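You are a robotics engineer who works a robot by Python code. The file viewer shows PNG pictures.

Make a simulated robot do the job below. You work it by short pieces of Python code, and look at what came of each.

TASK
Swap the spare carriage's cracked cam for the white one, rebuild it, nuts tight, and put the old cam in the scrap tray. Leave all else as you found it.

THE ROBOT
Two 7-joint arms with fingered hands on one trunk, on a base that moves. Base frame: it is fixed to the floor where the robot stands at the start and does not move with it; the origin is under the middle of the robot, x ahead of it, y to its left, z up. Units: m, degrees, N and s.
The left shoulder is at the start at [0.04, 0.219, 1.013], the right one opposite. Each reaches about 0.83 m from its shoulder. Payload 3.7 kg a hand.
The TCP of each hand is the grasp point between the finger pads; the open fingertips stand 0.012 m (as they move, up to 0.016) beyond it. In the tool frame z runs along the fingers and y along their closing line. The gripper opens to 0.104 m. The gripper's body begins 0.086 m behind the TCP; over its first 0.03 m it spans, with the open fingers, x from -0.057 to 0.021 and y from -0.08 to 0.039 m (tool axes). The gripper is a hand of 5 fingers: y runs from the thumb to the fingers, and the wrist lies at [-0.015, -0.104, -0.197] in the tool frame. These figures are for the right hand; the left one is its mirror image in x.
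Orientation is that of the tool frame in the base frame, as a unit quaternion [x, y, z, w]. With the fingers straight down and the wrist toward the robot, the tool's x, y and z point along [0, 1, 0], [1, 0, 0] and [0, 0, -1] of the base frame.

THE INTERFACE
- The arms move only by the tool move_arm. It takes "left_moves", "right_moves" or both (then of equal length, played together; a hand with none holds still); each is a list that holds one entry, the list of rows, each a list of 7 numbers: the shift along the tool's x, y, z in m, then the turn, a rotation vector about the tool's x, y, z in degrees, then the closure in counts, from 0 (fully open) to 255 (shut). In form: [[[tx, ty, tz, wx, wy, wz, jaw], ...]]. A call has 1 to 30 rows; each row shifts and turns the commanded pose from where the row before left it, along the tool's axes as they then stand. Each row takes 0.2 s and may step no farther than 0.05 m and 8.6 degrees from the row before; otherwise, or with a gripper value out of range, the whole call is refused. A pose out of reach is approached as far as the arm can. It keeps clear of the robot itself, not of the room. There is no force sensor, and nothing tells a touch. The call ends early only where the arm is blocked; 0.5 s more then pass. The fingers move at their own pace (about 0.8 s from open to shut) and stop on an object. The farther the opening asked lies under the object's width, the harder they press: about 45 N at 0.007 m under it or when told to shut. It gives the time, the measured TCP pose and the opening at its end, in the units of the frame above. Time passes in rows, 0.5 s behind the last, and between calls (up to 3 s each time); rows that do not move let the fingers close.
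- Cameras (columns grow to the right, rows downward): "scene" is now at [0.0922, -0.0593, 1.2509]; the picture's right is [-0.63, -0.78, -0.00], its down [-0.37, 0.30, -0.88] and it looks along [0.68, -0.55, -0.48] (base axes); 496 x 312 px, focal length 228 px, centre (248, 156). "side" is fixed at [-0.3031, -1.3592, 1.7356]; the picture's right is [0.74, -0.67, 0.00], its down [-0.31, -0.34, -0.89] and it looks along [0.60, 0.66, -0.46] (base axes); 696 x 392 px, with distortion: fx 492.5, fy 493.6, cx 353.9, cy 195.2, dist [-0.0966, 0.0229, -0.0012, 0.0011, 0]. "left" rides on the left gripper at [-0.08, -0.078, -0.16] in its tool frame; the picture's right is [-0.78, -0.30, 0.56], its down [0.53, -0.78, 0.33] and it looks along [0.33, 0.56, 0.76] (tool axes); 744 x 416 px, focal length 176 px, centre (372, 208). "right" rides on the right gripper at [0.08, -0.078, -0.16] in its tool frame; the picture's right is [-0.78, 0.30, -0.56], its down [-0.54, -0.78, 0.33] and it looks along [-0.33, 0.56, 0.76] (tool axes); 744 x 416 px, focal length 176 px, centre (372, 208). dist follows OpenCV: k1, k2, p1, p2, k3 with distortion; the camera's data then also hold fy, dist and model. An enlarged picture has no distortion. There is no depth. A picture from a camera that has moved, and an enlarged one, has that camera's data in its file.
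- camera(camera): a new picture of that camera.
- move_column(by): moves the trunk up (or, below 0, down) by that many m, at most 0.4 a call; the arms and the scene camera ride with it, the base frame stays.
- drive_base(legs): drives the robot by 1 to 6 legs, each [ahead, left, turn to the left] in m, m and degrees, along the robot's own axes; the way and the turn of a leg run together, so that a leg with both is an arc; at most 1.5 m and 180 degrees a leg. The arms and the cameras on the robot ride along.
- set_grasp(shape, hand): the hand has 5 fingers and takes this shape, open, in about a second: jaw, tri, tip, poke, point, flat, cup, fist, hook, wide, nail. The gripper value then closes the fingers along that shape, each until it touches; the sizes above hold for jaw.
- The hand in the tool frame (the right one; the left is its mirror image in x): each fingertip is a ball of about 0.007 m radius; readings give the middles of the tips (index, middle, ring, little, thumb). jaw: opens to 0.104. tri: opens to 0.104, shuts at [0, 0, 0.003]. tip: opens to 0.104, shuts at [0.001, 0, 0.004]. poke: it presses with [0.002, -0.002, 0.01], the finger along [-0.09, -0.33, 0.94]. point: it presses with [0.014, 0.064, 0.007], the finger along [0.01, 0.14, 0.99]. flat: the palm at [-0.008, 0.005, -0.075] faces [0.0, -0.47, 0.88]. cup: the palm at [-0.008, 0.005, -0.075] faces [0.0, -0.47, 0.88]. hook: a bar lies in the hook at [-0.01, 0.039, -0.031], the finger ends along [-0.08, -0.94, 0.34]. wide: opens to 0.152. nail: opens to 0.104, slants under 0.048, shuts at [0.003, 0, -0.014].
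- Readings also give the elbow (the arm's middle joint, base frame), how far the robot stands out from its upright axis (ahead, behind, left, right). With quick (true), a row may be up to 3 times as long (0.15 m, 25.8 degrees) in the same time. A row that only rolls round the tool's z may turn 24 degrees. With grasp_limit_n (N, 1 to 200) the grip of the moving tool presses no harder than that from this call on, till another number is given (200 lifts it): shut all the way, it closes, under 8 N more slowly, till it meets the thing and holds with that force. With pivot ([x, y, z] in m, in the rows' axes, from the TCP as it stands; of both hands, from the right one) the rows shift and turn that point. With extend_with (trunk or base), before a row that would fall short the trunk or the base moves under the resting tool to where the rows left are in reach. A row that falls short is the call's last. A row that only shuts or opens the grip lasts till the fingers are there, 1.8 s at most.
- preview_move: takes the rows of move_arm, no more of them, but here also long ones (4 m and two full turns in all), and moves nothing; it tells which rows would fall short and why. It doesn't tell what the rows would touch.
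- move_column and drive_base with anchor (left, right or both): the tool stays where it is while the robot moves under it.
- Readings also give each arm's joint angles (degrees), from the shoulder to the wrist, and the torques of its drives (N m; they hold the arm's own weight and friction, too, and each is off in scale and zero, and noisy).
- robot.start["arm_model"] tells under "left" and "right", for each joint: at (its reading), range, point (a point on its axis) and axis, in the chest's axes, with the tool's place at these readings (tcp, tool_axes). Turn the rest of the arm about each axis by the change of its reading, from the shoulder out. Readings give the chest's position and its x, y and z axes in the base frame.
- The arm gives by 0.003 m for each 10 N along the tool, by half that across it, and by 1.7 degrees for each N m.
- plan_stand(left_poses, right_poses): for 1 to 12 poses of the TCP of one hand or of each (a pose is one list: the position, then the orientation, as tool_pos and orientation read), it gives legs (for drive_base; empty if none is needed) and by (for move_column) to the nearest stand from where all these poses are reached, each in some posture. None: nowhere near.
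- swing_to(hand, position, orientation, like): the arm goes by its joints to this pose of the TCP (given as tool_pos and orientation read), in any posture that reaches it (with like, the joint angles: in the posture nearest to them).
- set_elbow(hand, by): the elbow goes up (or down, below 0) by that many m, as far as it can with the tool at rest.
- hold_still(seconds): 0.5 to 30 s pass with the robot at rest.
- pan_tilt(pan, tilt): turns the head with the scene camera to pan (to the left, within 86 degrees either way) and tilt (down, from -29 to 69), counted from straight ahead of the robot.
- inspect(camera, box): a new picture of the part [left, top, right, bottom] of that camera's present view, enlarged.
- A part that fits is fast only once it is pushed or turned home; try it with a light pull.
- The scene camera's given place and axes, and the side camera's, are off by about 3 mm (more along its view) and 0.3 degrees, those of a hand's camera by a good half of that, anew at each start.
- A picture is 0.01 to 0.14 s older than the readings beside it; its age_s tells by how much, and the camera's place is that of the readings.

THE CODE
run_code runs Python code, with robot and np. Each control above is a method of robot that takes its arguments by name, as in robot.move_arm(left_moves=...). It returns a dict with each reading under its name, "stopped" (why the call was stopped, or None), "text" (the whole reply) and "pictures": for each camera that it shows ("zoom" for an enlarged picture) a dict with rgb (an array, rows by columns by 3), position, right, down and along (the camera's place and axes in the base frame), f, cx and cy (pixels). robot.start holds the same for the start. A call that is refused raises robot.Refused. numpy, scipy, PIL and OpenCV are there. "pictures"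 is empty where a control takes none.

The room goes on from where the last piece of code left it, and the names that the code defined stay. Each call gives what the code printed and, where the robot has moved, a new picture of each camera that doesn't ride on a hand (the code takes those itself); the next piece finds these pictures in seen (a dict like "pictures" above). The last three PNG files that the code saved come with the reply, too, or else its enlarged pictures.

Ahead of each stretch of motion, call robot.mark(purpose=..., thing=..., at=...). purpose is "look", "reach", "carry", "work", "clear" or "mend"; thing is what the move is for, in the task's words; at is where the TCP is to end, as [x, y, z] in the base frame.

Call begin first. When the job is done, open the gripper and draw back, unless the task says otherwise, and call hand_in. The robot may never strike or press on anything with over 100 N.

Request:
begin()

```text
The code runs in /workdir/runs/start0.
t: 0.0
left_tool_pos: [0.5888, 0.0268, 1.0022]
left_orientation: [0.707, 0.707, 0.001, -0.001]
left_finger_gap: 0.1037
left_shape: jaw
left_fingertips: [[-0.006, 0.0577, 0.0026], [0.0114, 0.0587, 0.004], [0.0284, 0.0601, 0.0001], [0.0429, 0.0572, -0.0193], [0.0002, -0.0592, 0.0019]]
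left_joint angles: [87.1, 4.2, -44.5, 73.5, 36.9, -108.1, 43.2]
left_joint torques: [18.17, -0.88, 4.13, 1.46, -0.55, 0.54, 0.07]
left_elbow: [0.3587, 0.2286, 1.0114]
right_tool_pos: [0.3793, -0.3599, 0.9904]
right_orientation: [0.707, 0.707, 0.001, -0.001]
right_finger_gap: 0.1036
right_shape: jaw
right_fingertips: [[0.0058, 0.0578, 0.0031], [-0.0104, 0.0594, 0.0039], [-0.0276, 0.0584, 0.0003], [-0.0422, 0.0569, -0.0191], [0.0004, -0.0586, 0.0025]]
right_joint angles: [17.4, 110.6, 7.7, 122.1, 100.3, -69.1, 35.1]
right_joint torques: [4.99, 9.81, 5.41, -3.08, -0.4, 0.61, 0.04]
right_elbow: [0.0251, -0.5126, 1.1274]
trunk travel left (down, up): [-0.25, 0.221]
robot x, y, heading: [0.0044, 0.0, 0.2]
stands out: [0.665, 0.419, 0.301, 0.594]
chest position: [0.0012, -0.0021, 1.0125]
chest axes: [[1.0, 0.0, -0.0011], [0.0, 1.0, 0.0018], [0.0011, -0.0018, 1.0]]
head pan, tilt: [-38.8, 28.7]
at 0 s; pictures: scene, side
```

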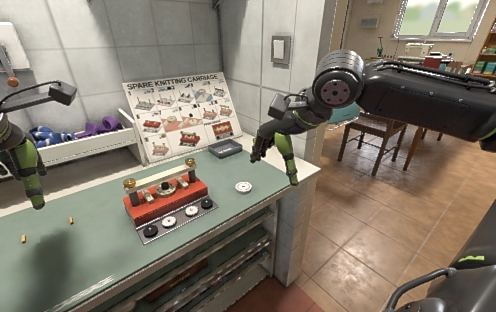

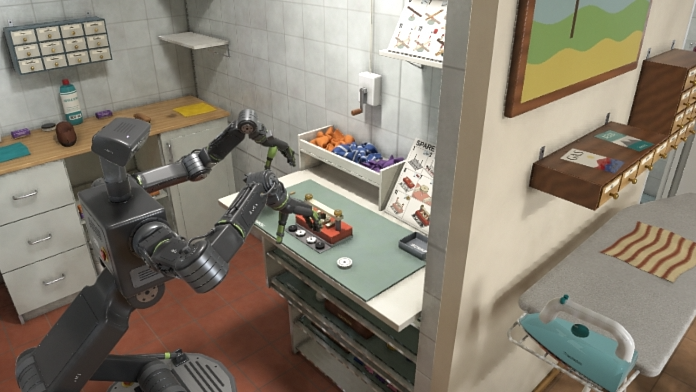

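```python
from PIL import Image
def sv(p,name,scale=1):
    im=Image.fromarray(p['rgb'])
    if scale!=1: im=im.resize((int(im.width*scale),int(im.height*scale)),Image.LANCZOS)
    im.save(name)
r=robot.inspect(camera='scene',box=[115,65,250,170]); sv(r['pictures']['zoom'],'a.png'); print(r['text'], r['pictures']['zoom']['rgb'].shape)
r=robot.inspect(camera='scene',box=[110,150,270,255]); sv(r['pictures']['zoom'],'b.png')
r=robot.inspect(camera='side',box=[270,180,440,290]); sv(r['pictures']['zoom'],'c.png')
print(robot.start.keys()); print(robot.start['arm_model'])
```

```text
2.97 times; it has an f, cx and cy of its own (312, 496, 3)
dict_keys(['stopped', 'text', 't', 'left_tool_pos', 'left_orientation', 'left_finger_gap', 'left_shape', 'left_fingertips', 'left_joint angles', 'left_joint torques', 'left_elbow', 'right_tool_pos', 'right_orientation', 'right_finger_gap', 'right_shape', 'right_fingertips', 'right_joint angles', 'right_joint torques', 'right_elbow', 'trunk travel left (down, up)', 'robot x, y, heading', 'stands out', 'chest position', 'chest axes', 'head pan, tilt', 'pictures', 'arm_model'])
{'left': {'at': [87.06, 4.16, -44.52, 73.47, 36.93, -108.07, 43.15], 'range': [[-66.0, 170.0], [-23.0, 147.0], [-147.0, 147.0], [2.0, 144.0], [-164.0, 164.0], [-115.0, 115.0], [-172.0, 172.0]], 'point': [[0.0389, 0.1525, 0.0004], [0.0389, 0.221, 0.0002], [0.1337, 0.2279, -0.0046], [0.3566, 0.23, -0.0015], [0.4095, 0.1746, 0.056], [0.4825, 0.0455, 0.1888], [0.5157, 0.0454, 0.1449]], 'axis': [[0.0, -1.0, 0.0018], [0.0503, 0.0018, 0.9987], [-0.9961, -0.0725, 0.0503], [0.0164, -0.7125, -0.7015], [-0.3665, 0.6485, -0.6672], [-0.5458, -0.7306, -0.4103], [-0.6027, 0.0021, 0.798]], 'slides': [False, False, False, False, False, False, False], 'tcp': [0.5872, 0.03, -0.0083], 'tool_axes':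 [[0.0, 1.0, -0.0026], [1.0, 0.0, 0.0011], [0.0011, -0.0026, -1.0]]}, 'right': {'at': [17.4, 110.65, 7.74, 122.12, 100.32, -69.07, 35.14], 'range': [[-66.0, 170.0], [-23.0, 147.0], [-147.0, 147.0], [2.0, 144.0], [-164.0, 164.0], [-115.0, 115.0], [-172.0, 172.0]], 'point': [[0.0389, -0.1488, 0.0009], [0.0389, -0.2173, 0.001], [0.0288, -0.3063, 0.0332], [0.0235, -0.513, 0.1166], [0.1086, -0.4779, 0.1431], [0.2728, -0.3707, 0.1777], [0.306, -0.3708, 0.1338]], 'axis': [[0.0, -1.0, 0.0018], [-0.9539, -0.0005, -0.3002], [-0.1058, -0.9352, 0.3381], [-0.4067, 0.3509, 0.8435], [0.8248, 0.5381, 0.1738], [0.4593, -0.8168, 0.349], [0.6027, -0.002, -0.798]], 'slides': [False, False, False, False, False, False, False], 'tcp': [0.3775, -0.3562, -0.0195], 'tool_axes': [[0.0, 1.0, -0.0026], [1.0, 0.0, 0.0011], [0.0011, -0.0026, -1.0]]}}
at 0 s; pictures: a.png, b.png, c.png
```

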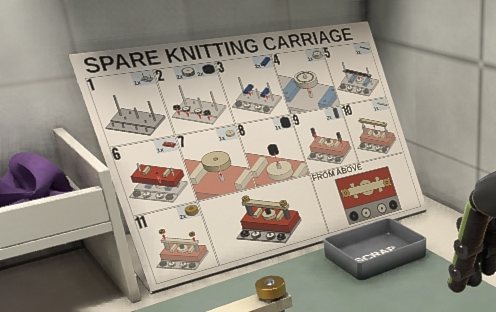

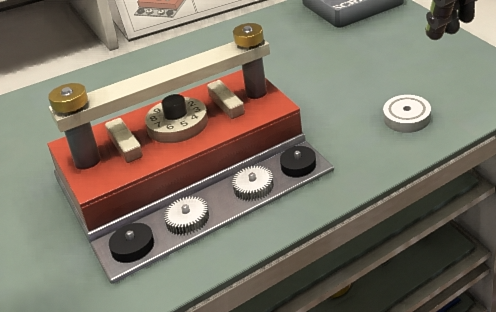

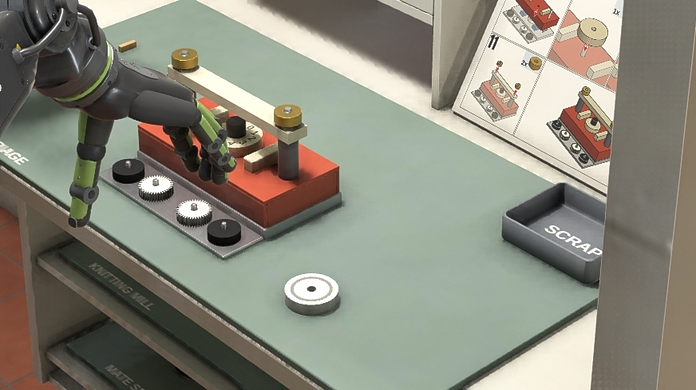

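```python
def zoom(cam,box,name,scale=2):
    r=robot.inspect(camera=cam,box=box); p=r['pictures']['zoom']; sv(p,name,scale); return p
zoom('scene',[125,76,185,114],'a.png',2.5)
zoom('scene',[175,70,235,108],'b.png',2.5)
zoom('scene',[135,105,200,146],'c.png',2.5)
```

```text
at 0 s; pictures: a.png, b.png, c.png
```

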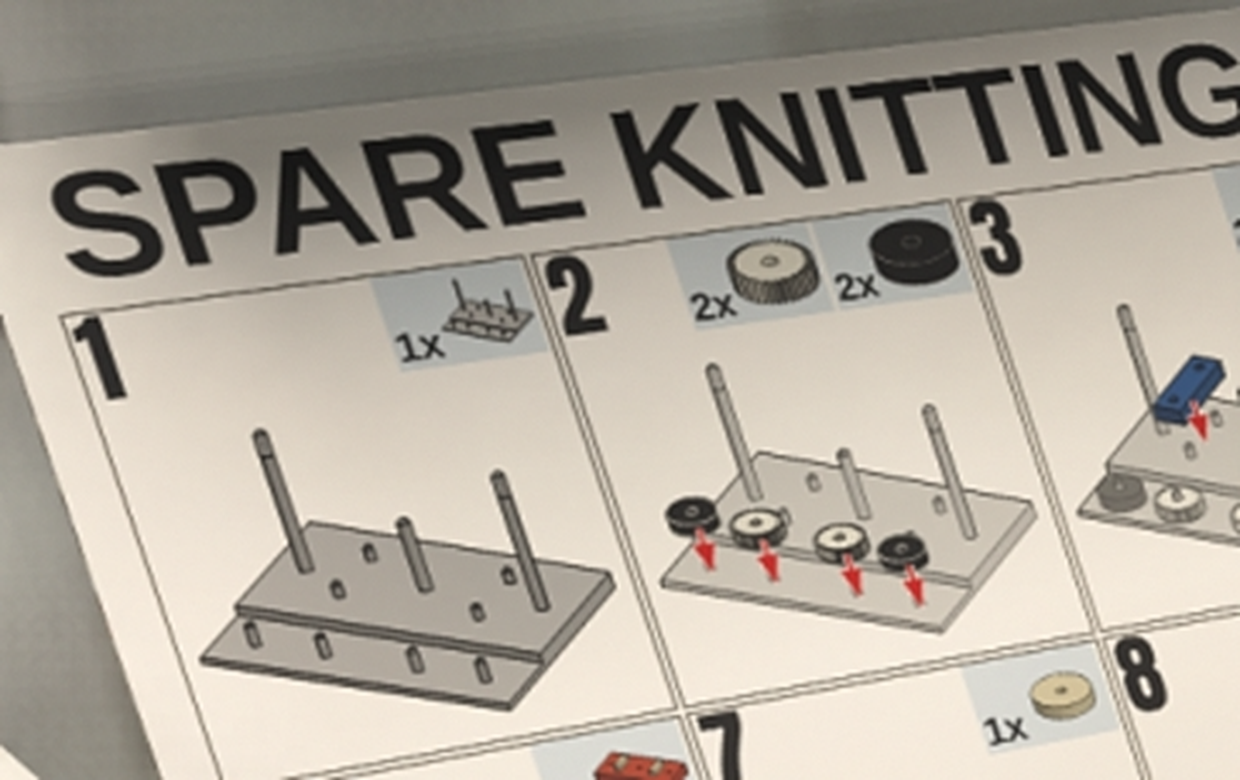

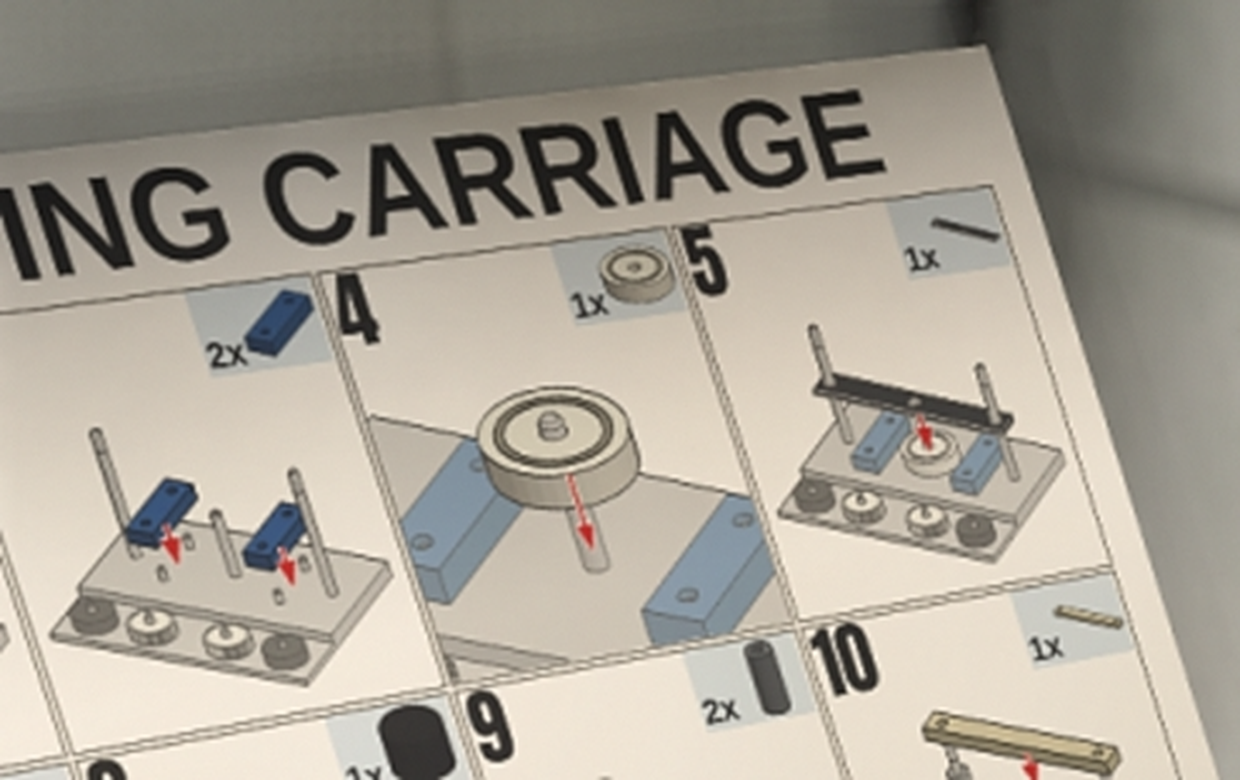

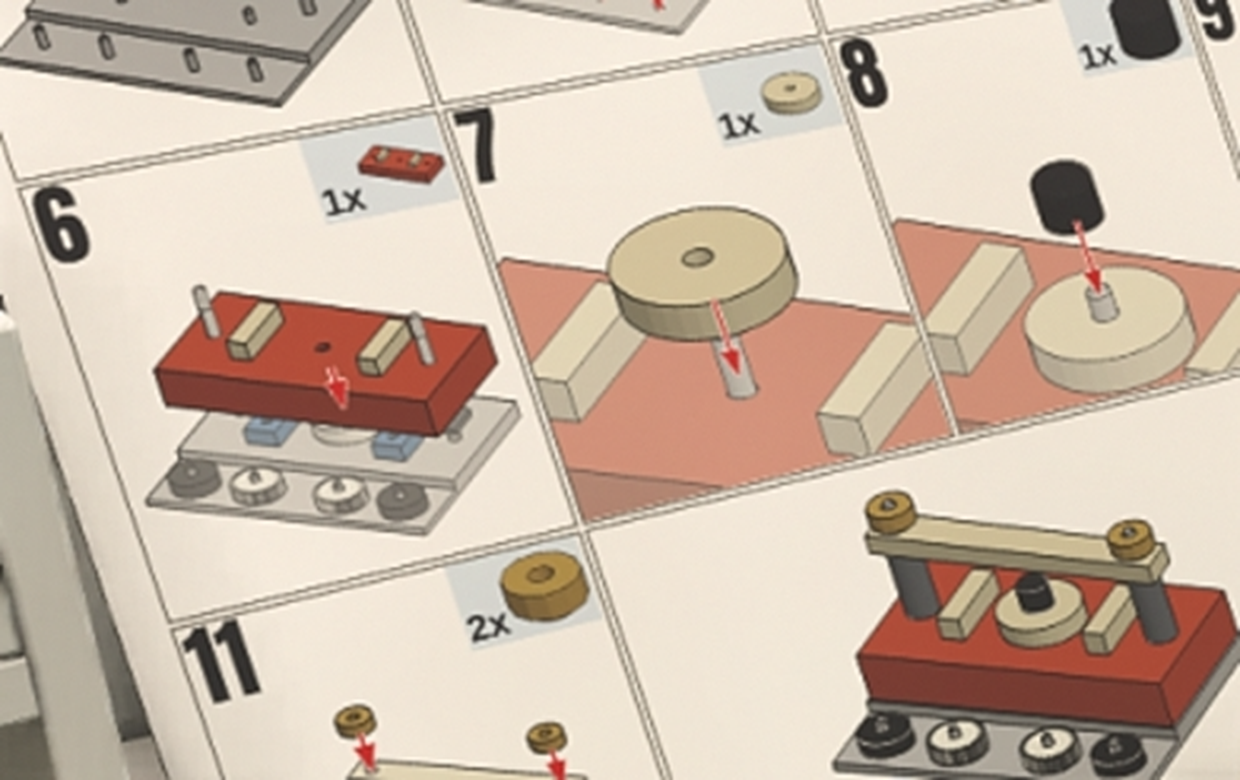

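```python
zoom('scene',[180,95,245,136],'a.png',2.5)
zoom('scene',[140,125,205,166],'b.png',2.5)
zoom('side',[375,130,455,240],'c.png',2)
```

```text
at 0 s; pictures: a.png, b.png, c.png
```

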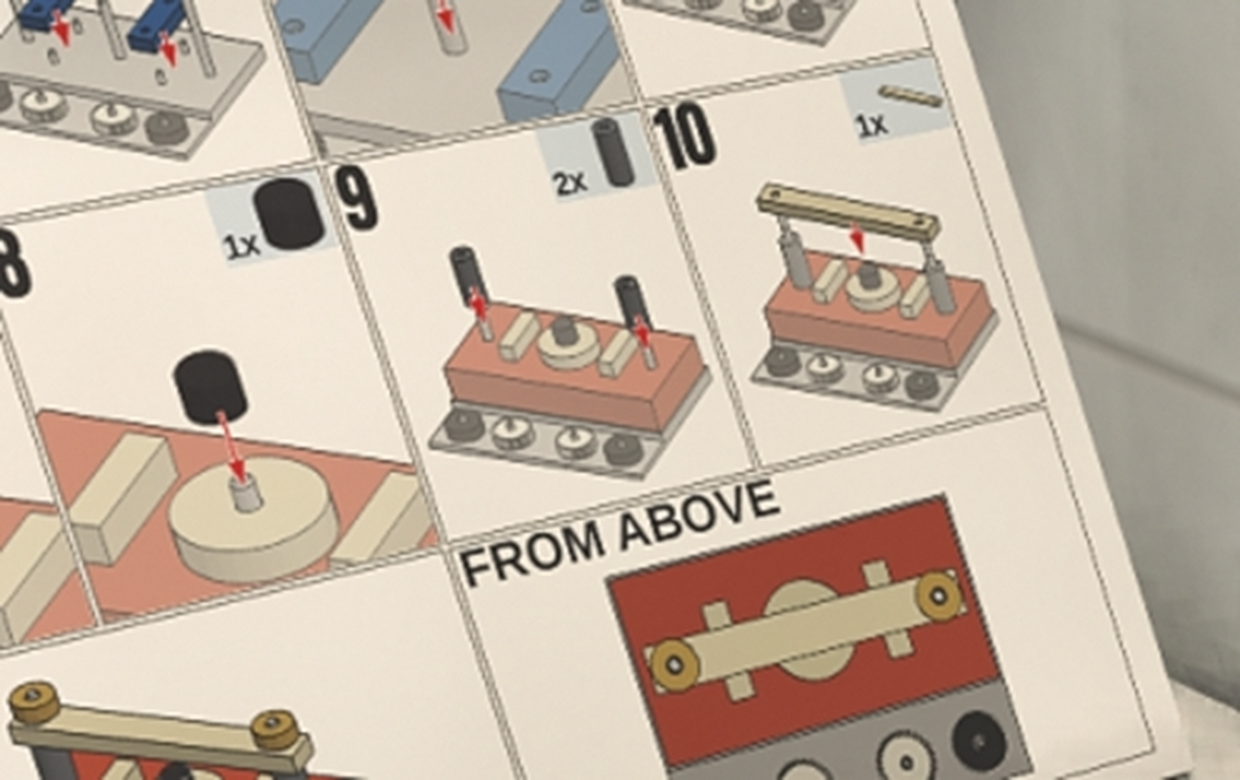

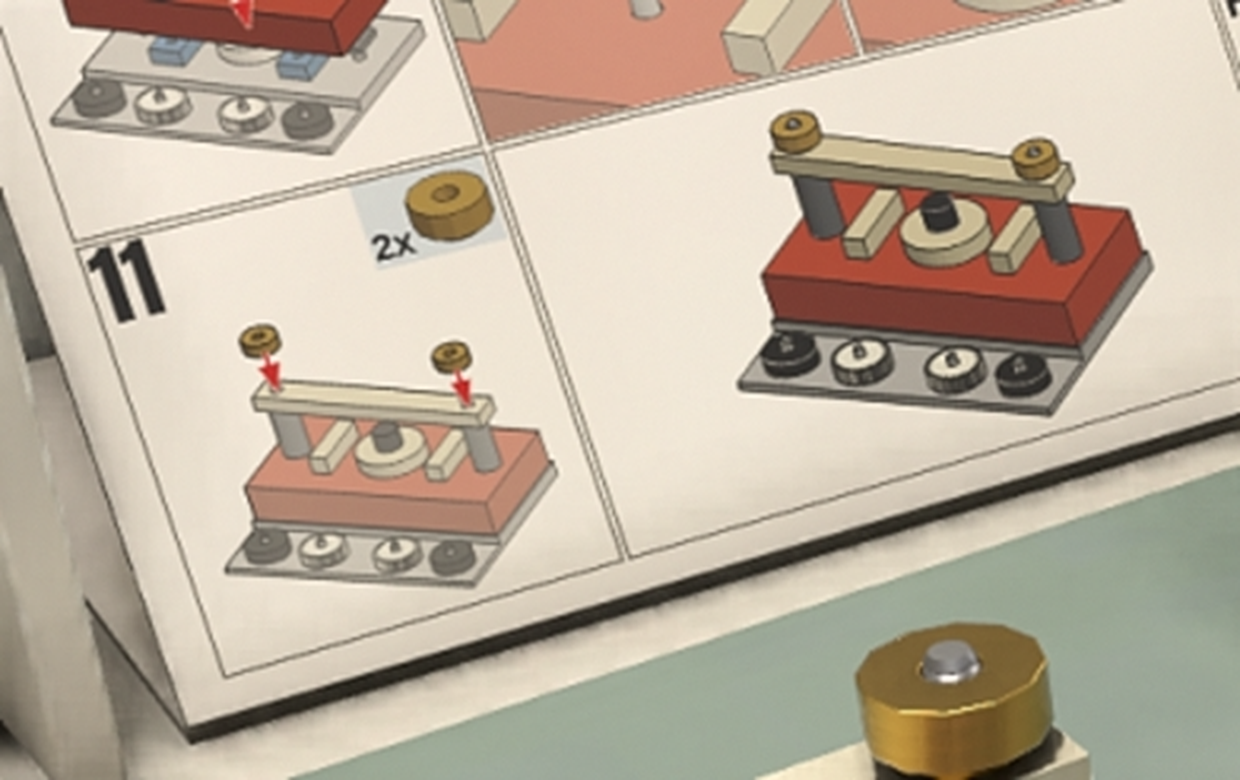

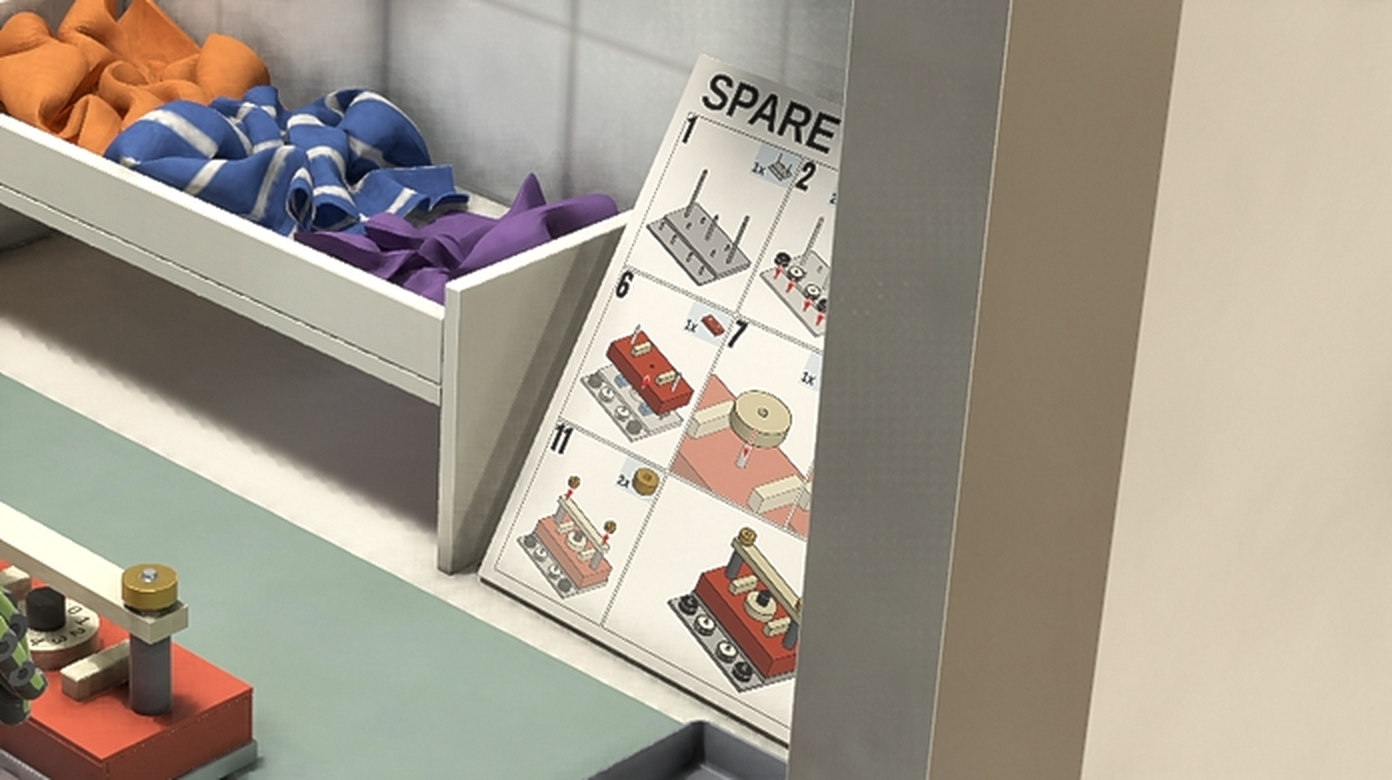

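```python
zoom('scene',[118,155,178,205],'a.png',2.5)
zoom('scene',[160,150,225,215],'b.png',2.5)
p=zoom('side',[290,188,365,255],'c.png',2)
print({k:v for k,v in p.items() if k!='rgb'})
print({k:v for k,v in robot.start['pictures']['side'].items() if k!='rgb'})
print({k:v for k,v in robot.start['pictures']['scene'].items() if k!='rgb'})
```

```text
{'position': array([-0.3031, -1.3592,  1.7356]), 'right': array([ 0.7418, -0.6706,  0.    ]), 'down': array([-0.3077, -0.3404, -0.8885]), 'along': array([ 0.5958,  0.6591, -0.4589]), 'f': 2860.9, 'cx': 502.0, 'cy': 41.6, 'age_s': 0.079}
{'position': array([-0.3031, -1.3592,  1.7356]), 'right': array([ 0.7418, -0.6706,  0.    ]), 'down': array([-0.3077, -0.3404, -0.8885]), 'along': array([ 0.5958,  0.6591, -0.4589]), 'f': 492.5, 'cx': 353.9, 'cy': 195.2, 'fy': 493.6, 'dist': array([-0.0966,  0.0229, -0.0012,  0.0011,  0.    ]), 'model': 'radial', 'age_s': 0.079}
{'position': array([ 0.0922, -0.0593,  1.2509]), 'right': array([-6.271e-01, -7.789e-01, -7.000e-04]), 'down': array([-0.3749,  0.3026, -0.8763]), 'along': array([ 0.6828, -0.5493, -0.4818]), 'f': 228.5, 'cx': 248.0, 'cy': 156.0, 'age_s': 0.086}
at 0 s; pictures: a.png, b.png, c.png
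```

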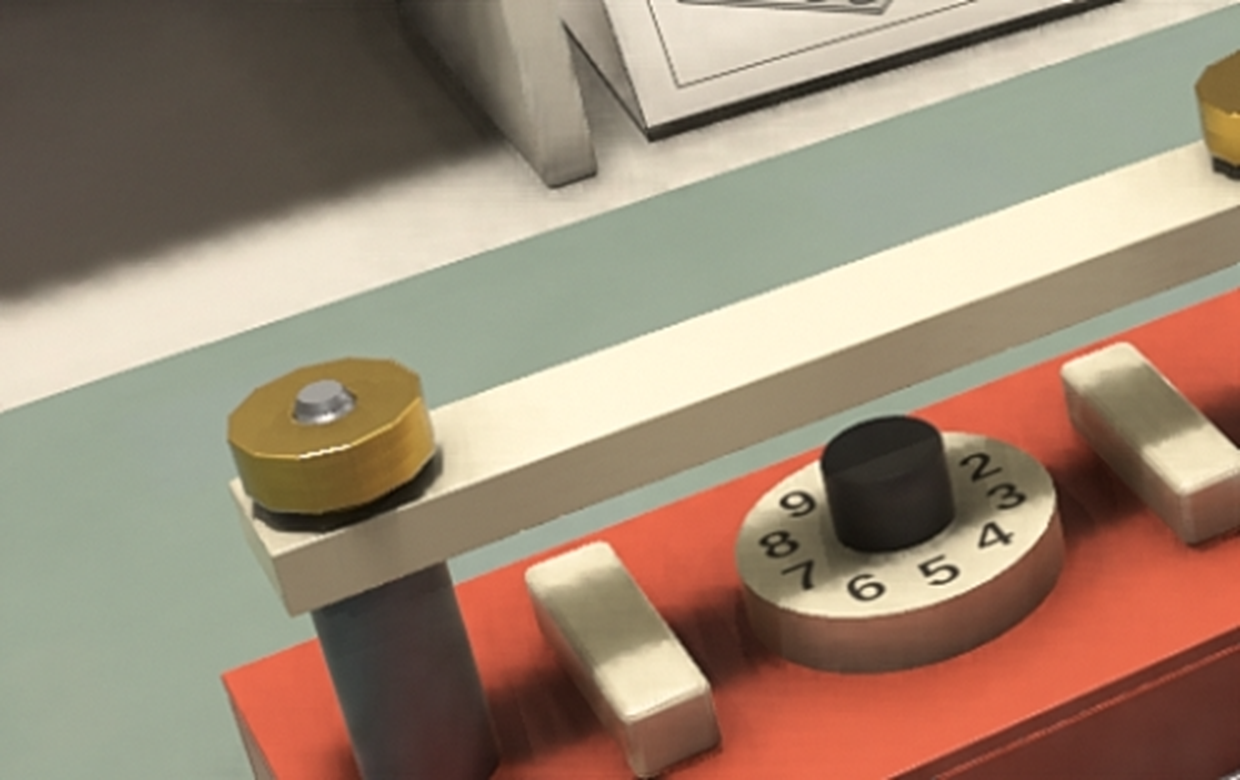

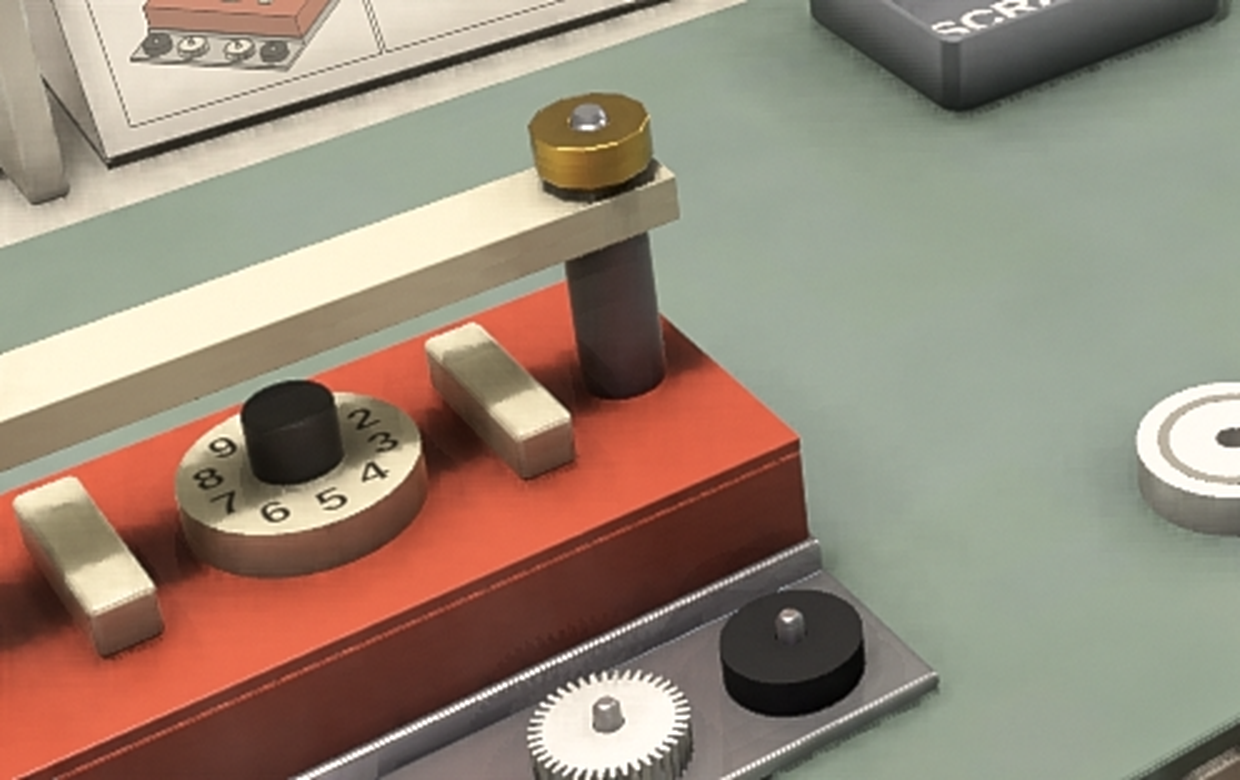

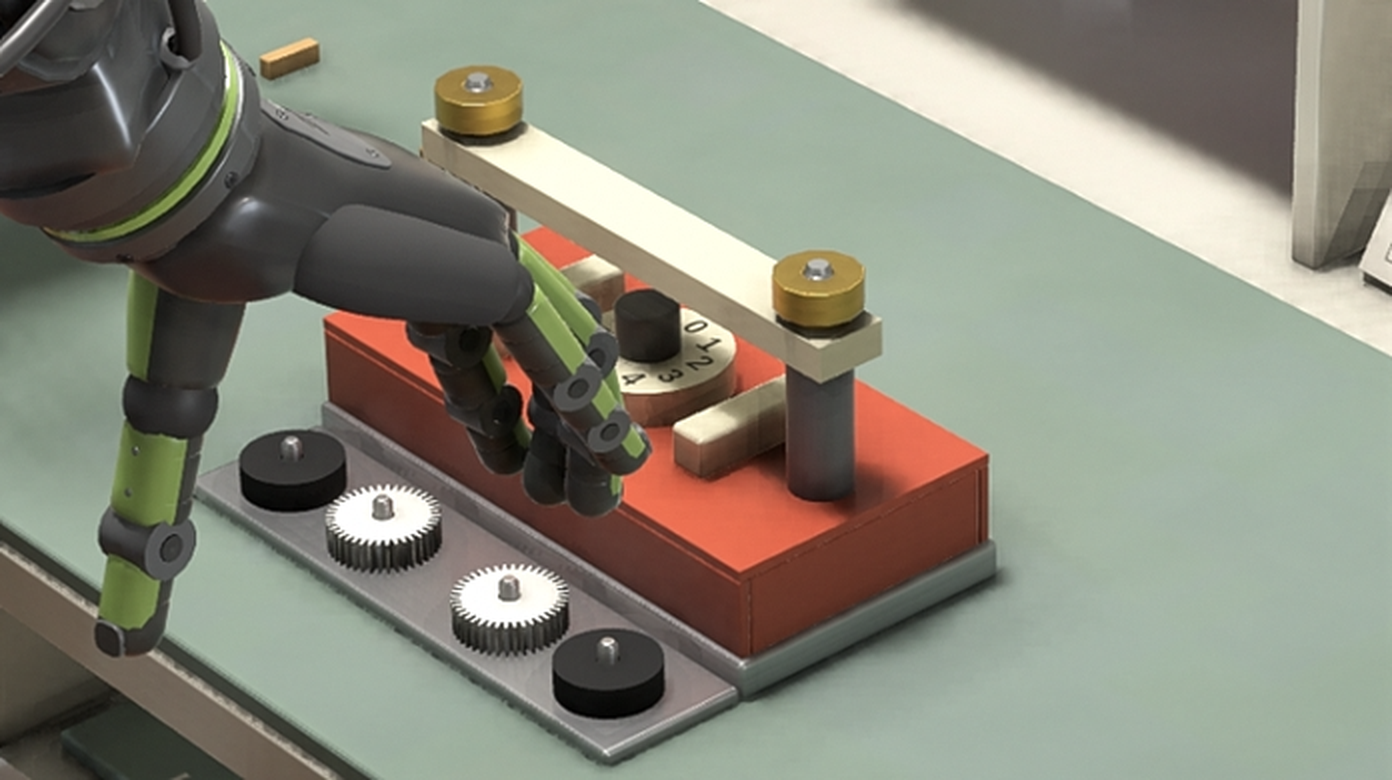

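```python
pl=robot.camera(camera='left')['pictures']['left']; sv(pl,'a.png',1.7)
pr=robot.camera(camera='right')['pictures']['right']; sv(pr,'b.png',1.7)
ps=robot.camera(camera='scene')['pictures']['scene']; sv(ps,'c.png',2.5)
print({k:v for k,v in pl.items() if k!='rgb'})
print({k:v for k,v in pr.items() if k!='rgb'})
```

```text
{'position': array([ 0.5138, -0.0532,  1.1624]), 'right': array([-0.2972, -0.7755, -0.5571]), 'down': array([-0.7777,  0.5351, -0.33  ]), 'along': array([ 0.554 ,  0.3352, -0.7621]), 'f': 175.9, 'cx': 372.0, 'cy': 208.0, 'age_s': 0.097}
{'position': array([ 0.3024, -0.279 ,  1.1514]), 'right': array([ 0.297 , -0.7765,  0.5558]), 'down': array([-0.7768, -0.535 , -0.3325]), 'along': array([ 0.5555, -0.333 , -0.762 ]), 'f': 175.9, 'cx': 372.0, 'cy': 208.0, 'age_s': 0.09}
at 0 s; pictures: a.png, b.png, c.png
```

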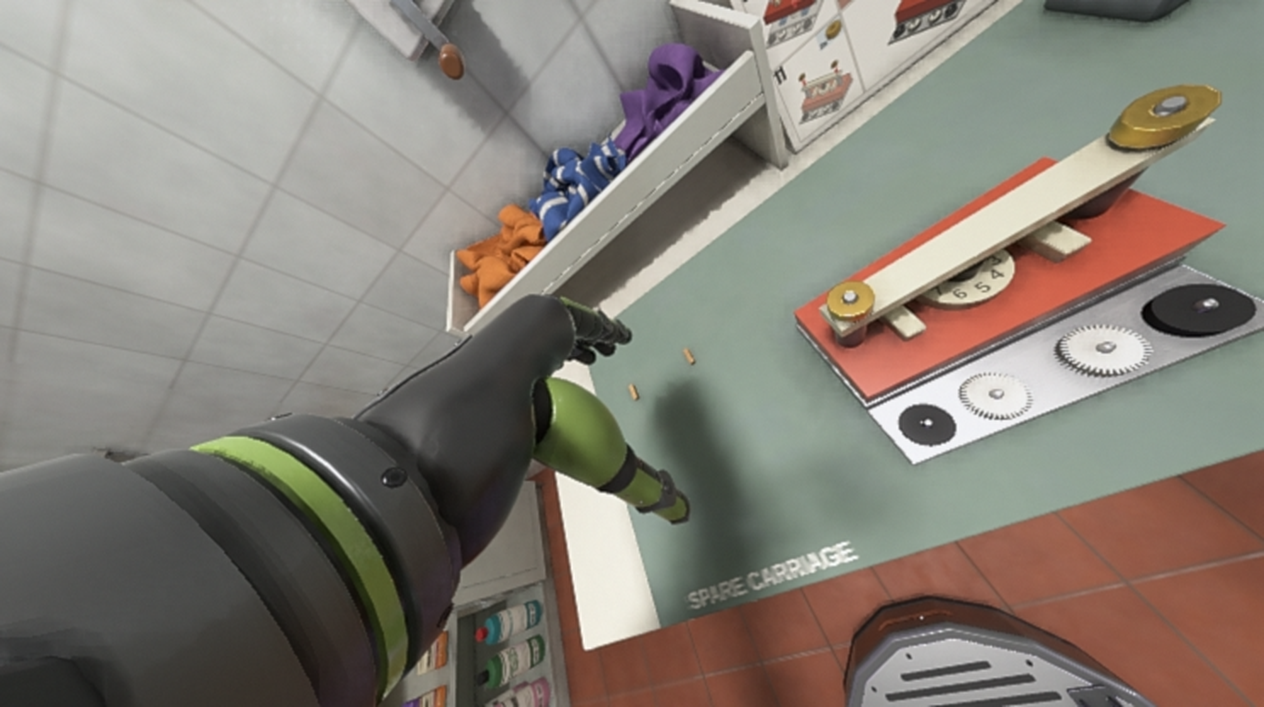

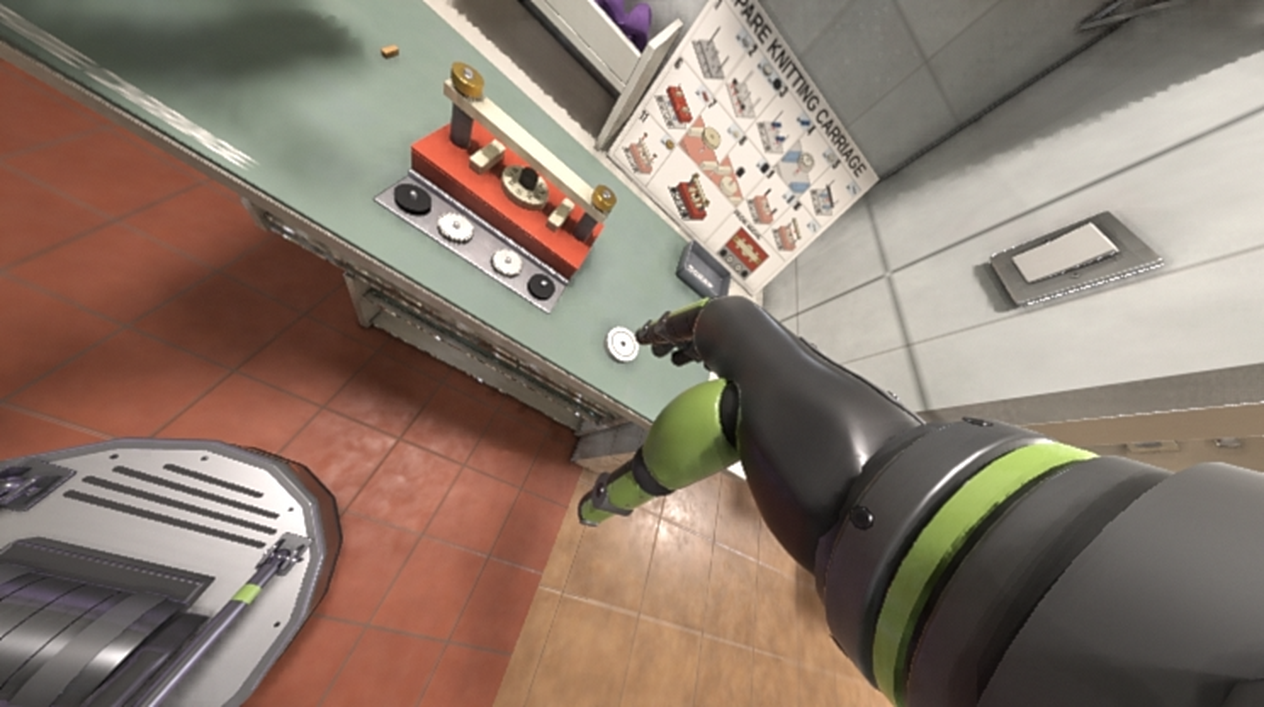

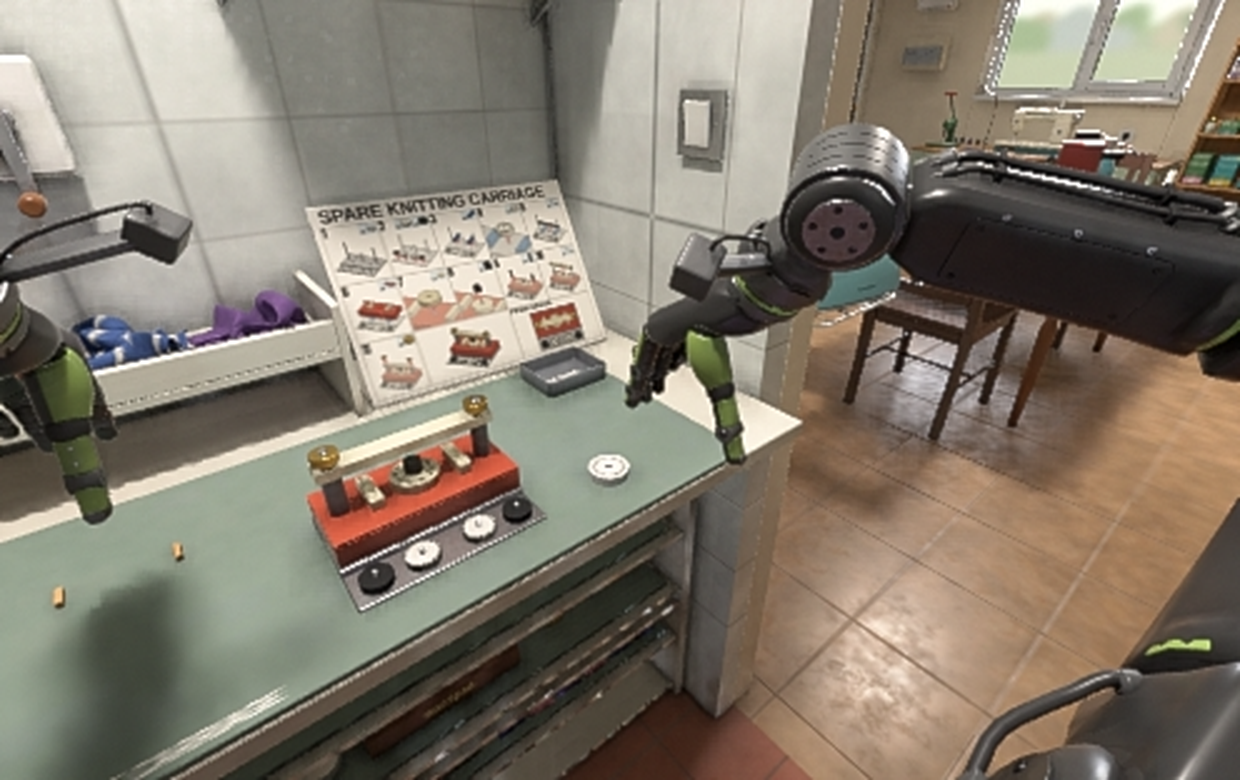

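```python
import cv2, pickle
from PIL import ImageDraw
from scipy.spatial.transform import Rotation as Rot
from scipy.optimize import least_squares
def camR(p): return np.array([p['right'],p['down'],p['along']],float)
def proj(p,X):
    X=np.atleast_2d(X); c=(X-p['position'])@camR(p).T
    x=c[:,0]/c[:,2]; y=c[:,1]/c[:,2]
    if 'dist' in p and p.get('dist') is not None:
        k1,k2,p1,p2,k3=p['dist']; r2=x*x+y*y; k=1+k1*r2+k2*r2*r2
        x,y=x*k+2*p1*x*y+p2*(r2+2*x*x), y*k+p1*(r2+2*y*y)+2*p2*x*y
    return np.stack([p['cx']+p['f']*x,p['cy']+p.get('fy',p['f'])*y],1)
def ray(p,u,v):
    d=np.array([(u-p['cx'])/p['f'],(v-p['cy'])/p.get('fy',p['f']),1.0])@camR(p); return d/np.linalg.norm(d)
def onz(p,u,v,z):
    d=ray(p,u,v); return p['position']+d*(z-p['position'][2])/d[2]
def tri(obs):
    A=np.zeros((3,3));b=np.zeros(3)
    for p,u,v in obs:
        d=ray(p,u,v);M=np.eye(3)-np.outer(d,d);A+=M;b+=M@p['position']
    X=np.linalg.solve(A,b)
    res=[np.linalg.norm(np.cross(X-p['position'],ray(p,u,v))) for p,u,v in obs]
    return X,np.round(np.array(res)*1000,2)
def scaled(p,s):
    q=dict(p); im=Image.fromarray(p['rgb']); q['rgb']=np.array(im.resize((int(round(im.width*s)),int(round(im.height*s))),Image.BICUBIC))
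    q['f']=p['f']*s;q['cx']=p['cx']*s;q['cy']=p['cy']*s
    if 'fy' in p:q['fy']=p['fy']*s
    return q
def Z(cam,box,name=None,s=2):
    q=scaled(robot.inspect(camera=cam,box=[int(round(b)) for b in box])['pictures']['zoom'],s)
    if name: sv(q,name)
    return q
L1=Z('left',[455,30,744,280],'a.png',2)
R1=Z('right',[210,20,385,220],'b.png',2)
S1=Z('scene',[115,150,260,250],'c.png',3)
for q in (L1,R1,S1): print(q['rgb'].shape,q['f'],q['cx'],q['cy'],q['position'],q['along'])
```

```text
(832, 1488, 3) 585.6 250.0 592.4 [ 0.5138 -0.0532  1.1624] [ 0.554   0.3352 -0.7621]
(832, 1488, 3) 731.8 1054.0 782.0 [ 0.3024 -0.279   1.1514] [ 0.5555 -0.333  -0.762 ]
(936, 1488, 3) 2138.3999999999996 1310.4 56.099999999999994 [ 0.0922 -0.0593  1.2509] [ 0.6828 -0.5493 -0.4818]
at 0 s; pictures: a.png, b.png, c.png
```

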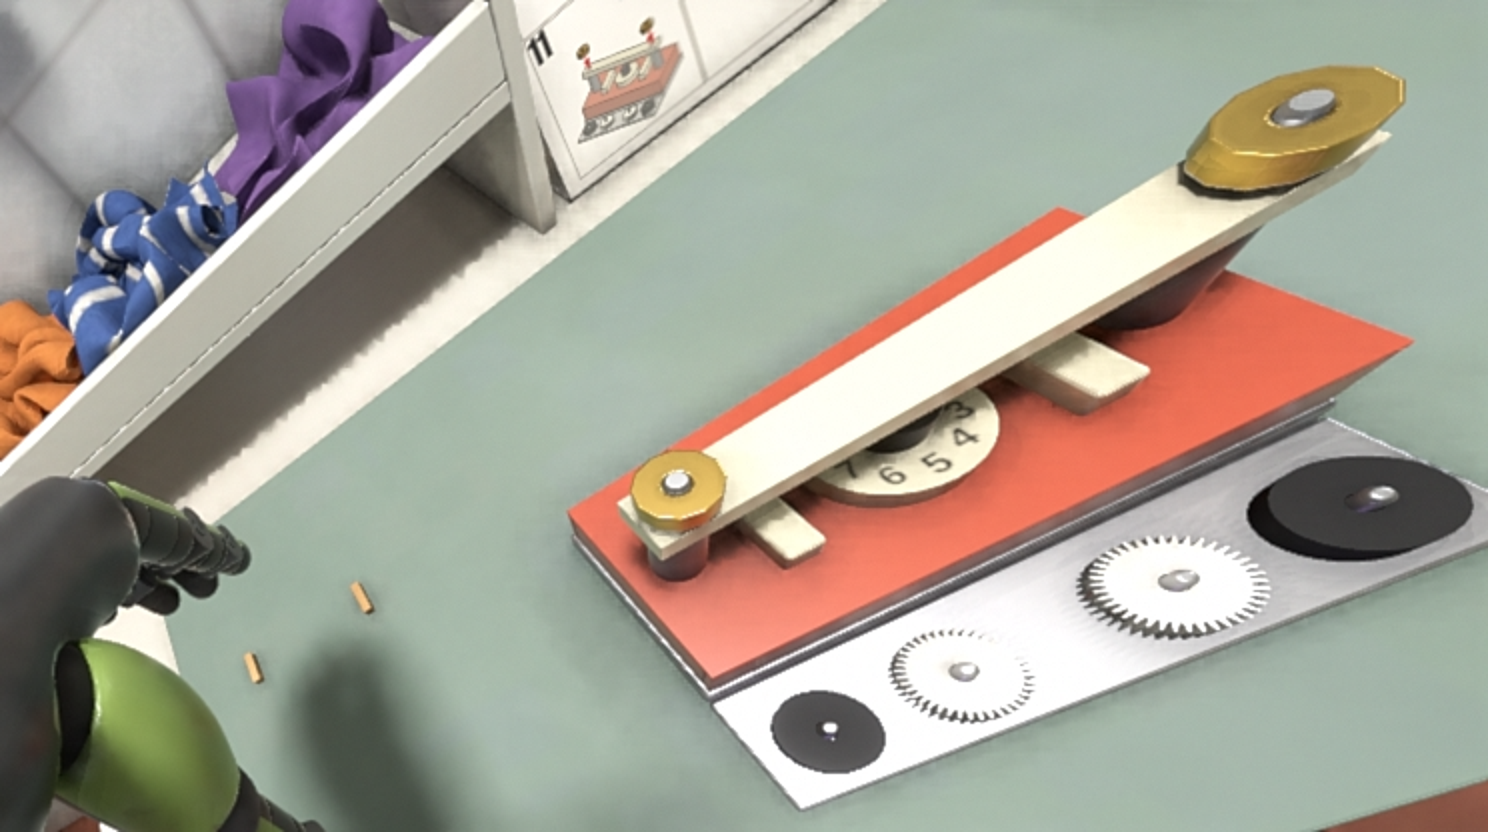

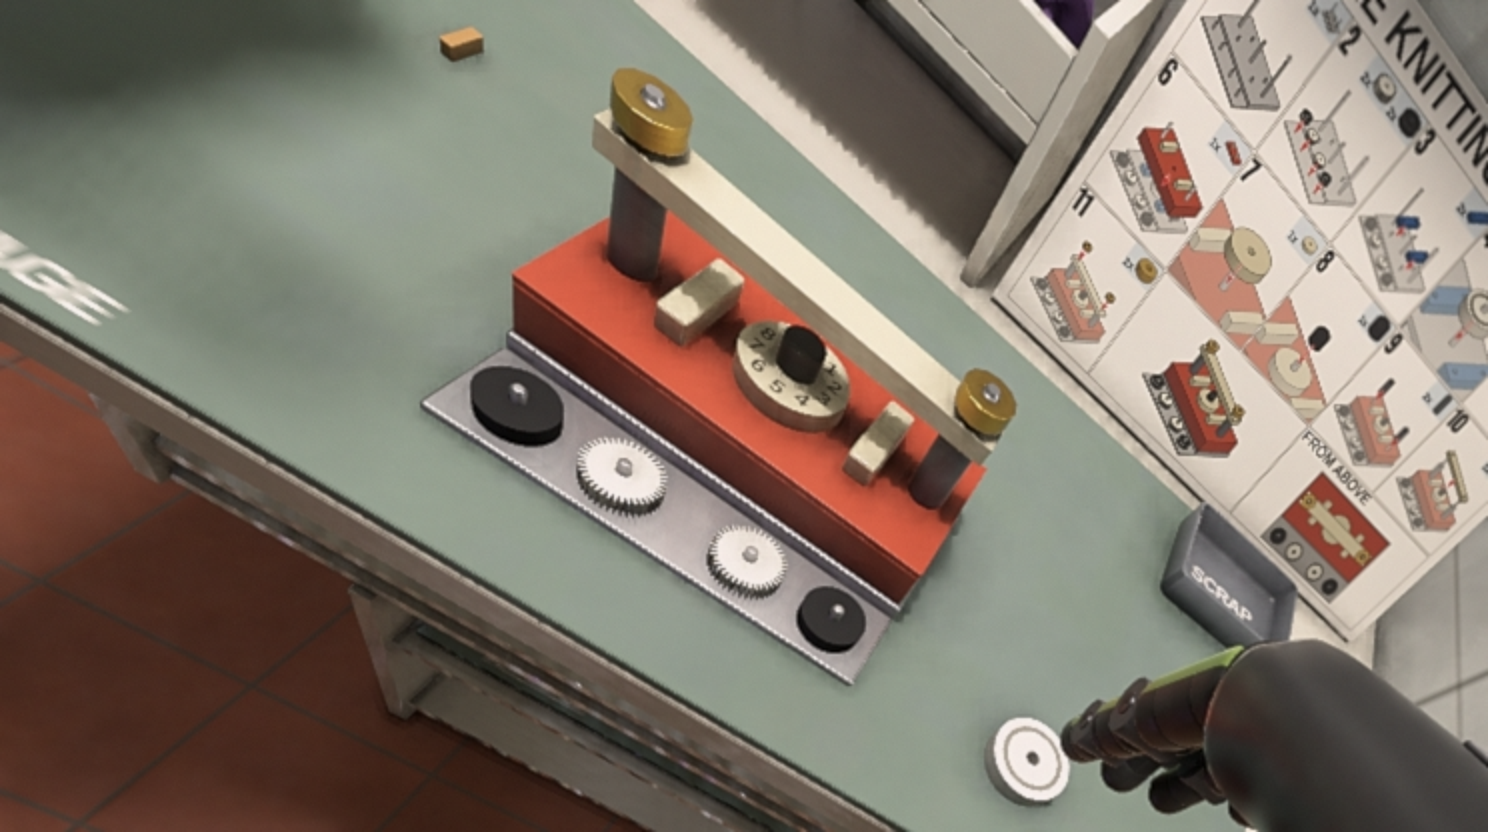

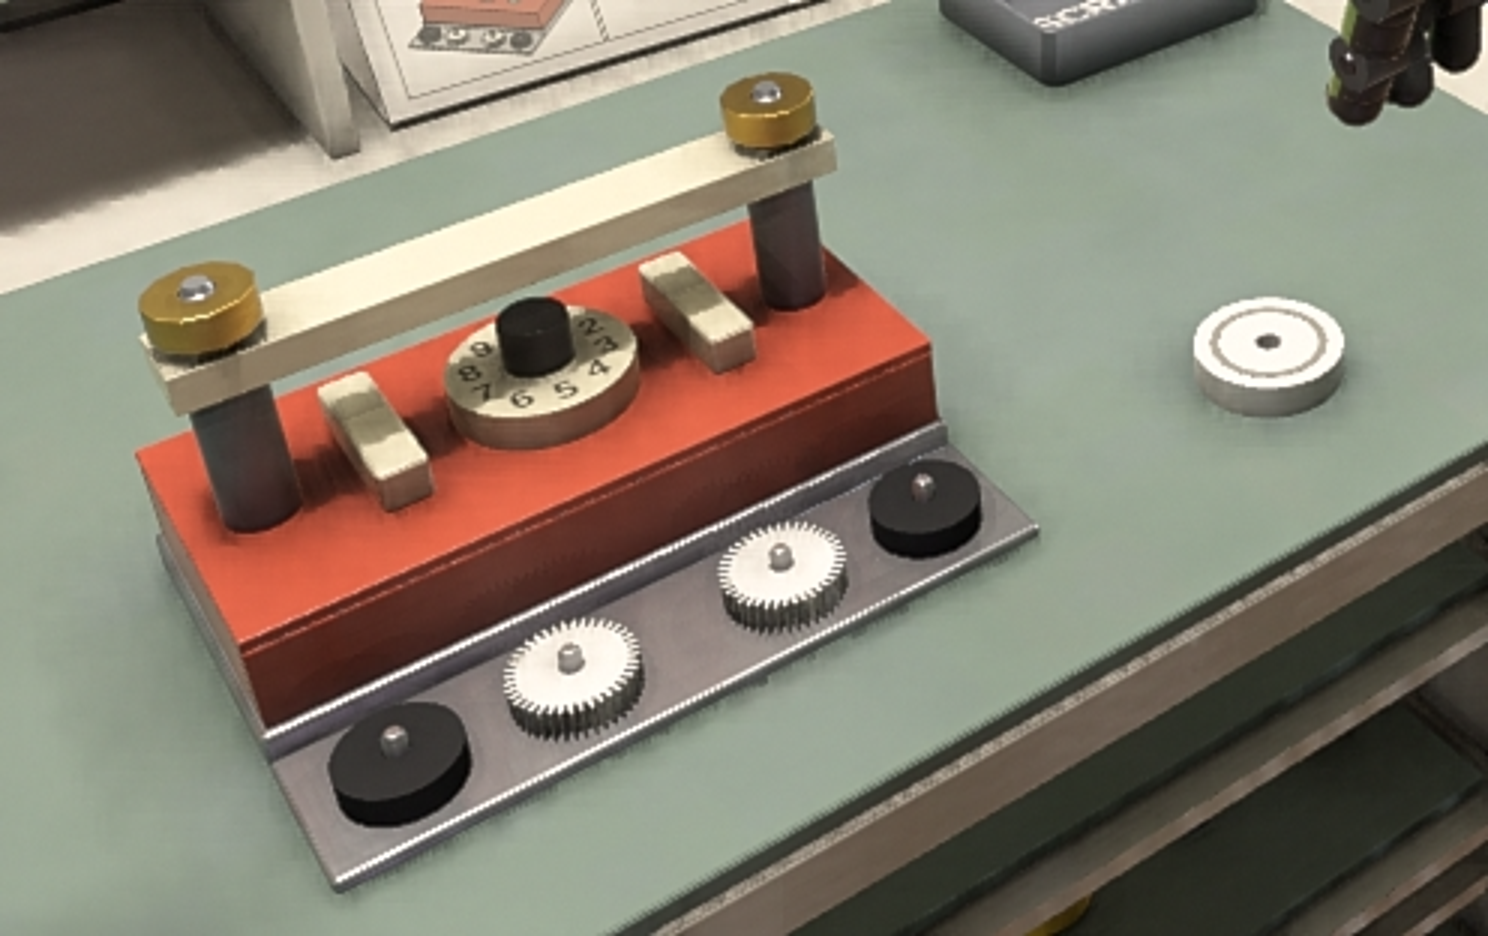

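```python
D1=scaled(p,2)
obs={
'studL':{'L':(677,481),'R':(653,94),'S':(195,285),'D':(478,79)},
'studR':{'L':(1311,101),'R':(992,389),'S':(766,89),'D':(818,266)},
'cFL':{'L':(709,681),'R':(513,274),'S':(239,643),'D':(325,316)},
'cFR':{'L':(1413,341),'R':(919,574),'S':(931,343),'D':(740,574)},
'cBL':{'L':(568,513),'S':(136,454)},
'cBR':{'L':(1059,207),'R':(987,469),'D':(988,455)},
'pin1':{'L':(830,728),'R':(519,388),'S':(393,733),'D':(292,441)},
'pin2':{'L':(966,670),'R':(625,463),'S':(569,650),'D':(382,500)},
'pin3':{'L':(1186,577),'R':(751,551),'S':(780,549),'D':(509,581)},
'pin4':{'L':(1384,493),'R':(839,608),'S':(923,479),'D':(608,643)},
'plFL':{'L':(802,808),'R':(422,404),'S':(337,884)},
'plFR':{'R':(851,682),'S':(1039,527),'D':(608,757)},
'cam':{'R':(1033,758),'S':(1268,341)},
'cap':{'R':(803,344),'S':(533,314),'D':(647,303)},
'rest1':{'L':(361,596),'R':(461,38),'D':(290,52)},
}
cams={'L':L1,'R':R1,'S':S1,'D':D1}
for k,o in obs.items():
    X,res=tri([(cams[c],*uv) for c,uv in o.items()]); print(k,np.round(X,4),res)
```

```text
studL [ 0.6071 -0.1176  0.9464] [1.4  0.41 0.91 1.04]
studR [ 0.6093 -0.2727  0.9459] [1.15 1.07 0.99 1.3 ]
cFL [ 0.56   -0.0981  0.8737] [1.04 0.54 1.   1.18]
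cFR [ 0.5623 -0.2929  0.8727] [1.49 0.93 0.61 1.85]
cBL [ 0.6557 -0.098   0.8716] [0.35 0.35]
cBR [ 0.6569 -0.2922  0.8736] [0.78 1.27 1.9 ]
pin1 [ 0.5301 -0.1215  0.8526] [1.54 0.69 0.62 1.88]
pin2 [ 0.5305 -0.1661  0.8519] [1.56 0.44 0.65 1.98]
pin3 [ 0.5311 -0.226   0.8518] [1.6  0.21 0.4  1.78]
pin4 [ 0.5318 -0.271   0.8524] [1.22 1.02 0.27 2.11]
plFL [ 0.51   -0.0985  0.8349] [1.27 1.18 0.43]
plFR [ 0.5108 -0.2953  0.8354] [1.52 0.33 1.54]
cam [ 0.5346 -0.3978  0.8404] [0.12 0.12]
cap [ 0.6064 -0.1955  0.9019] [0.42 0.27 0.3 ]
rest1 [0.6468 0.0017 0.8917] [18.   22.6  23.13]
at 0 s; pictures: none, as the robot has not moved
```

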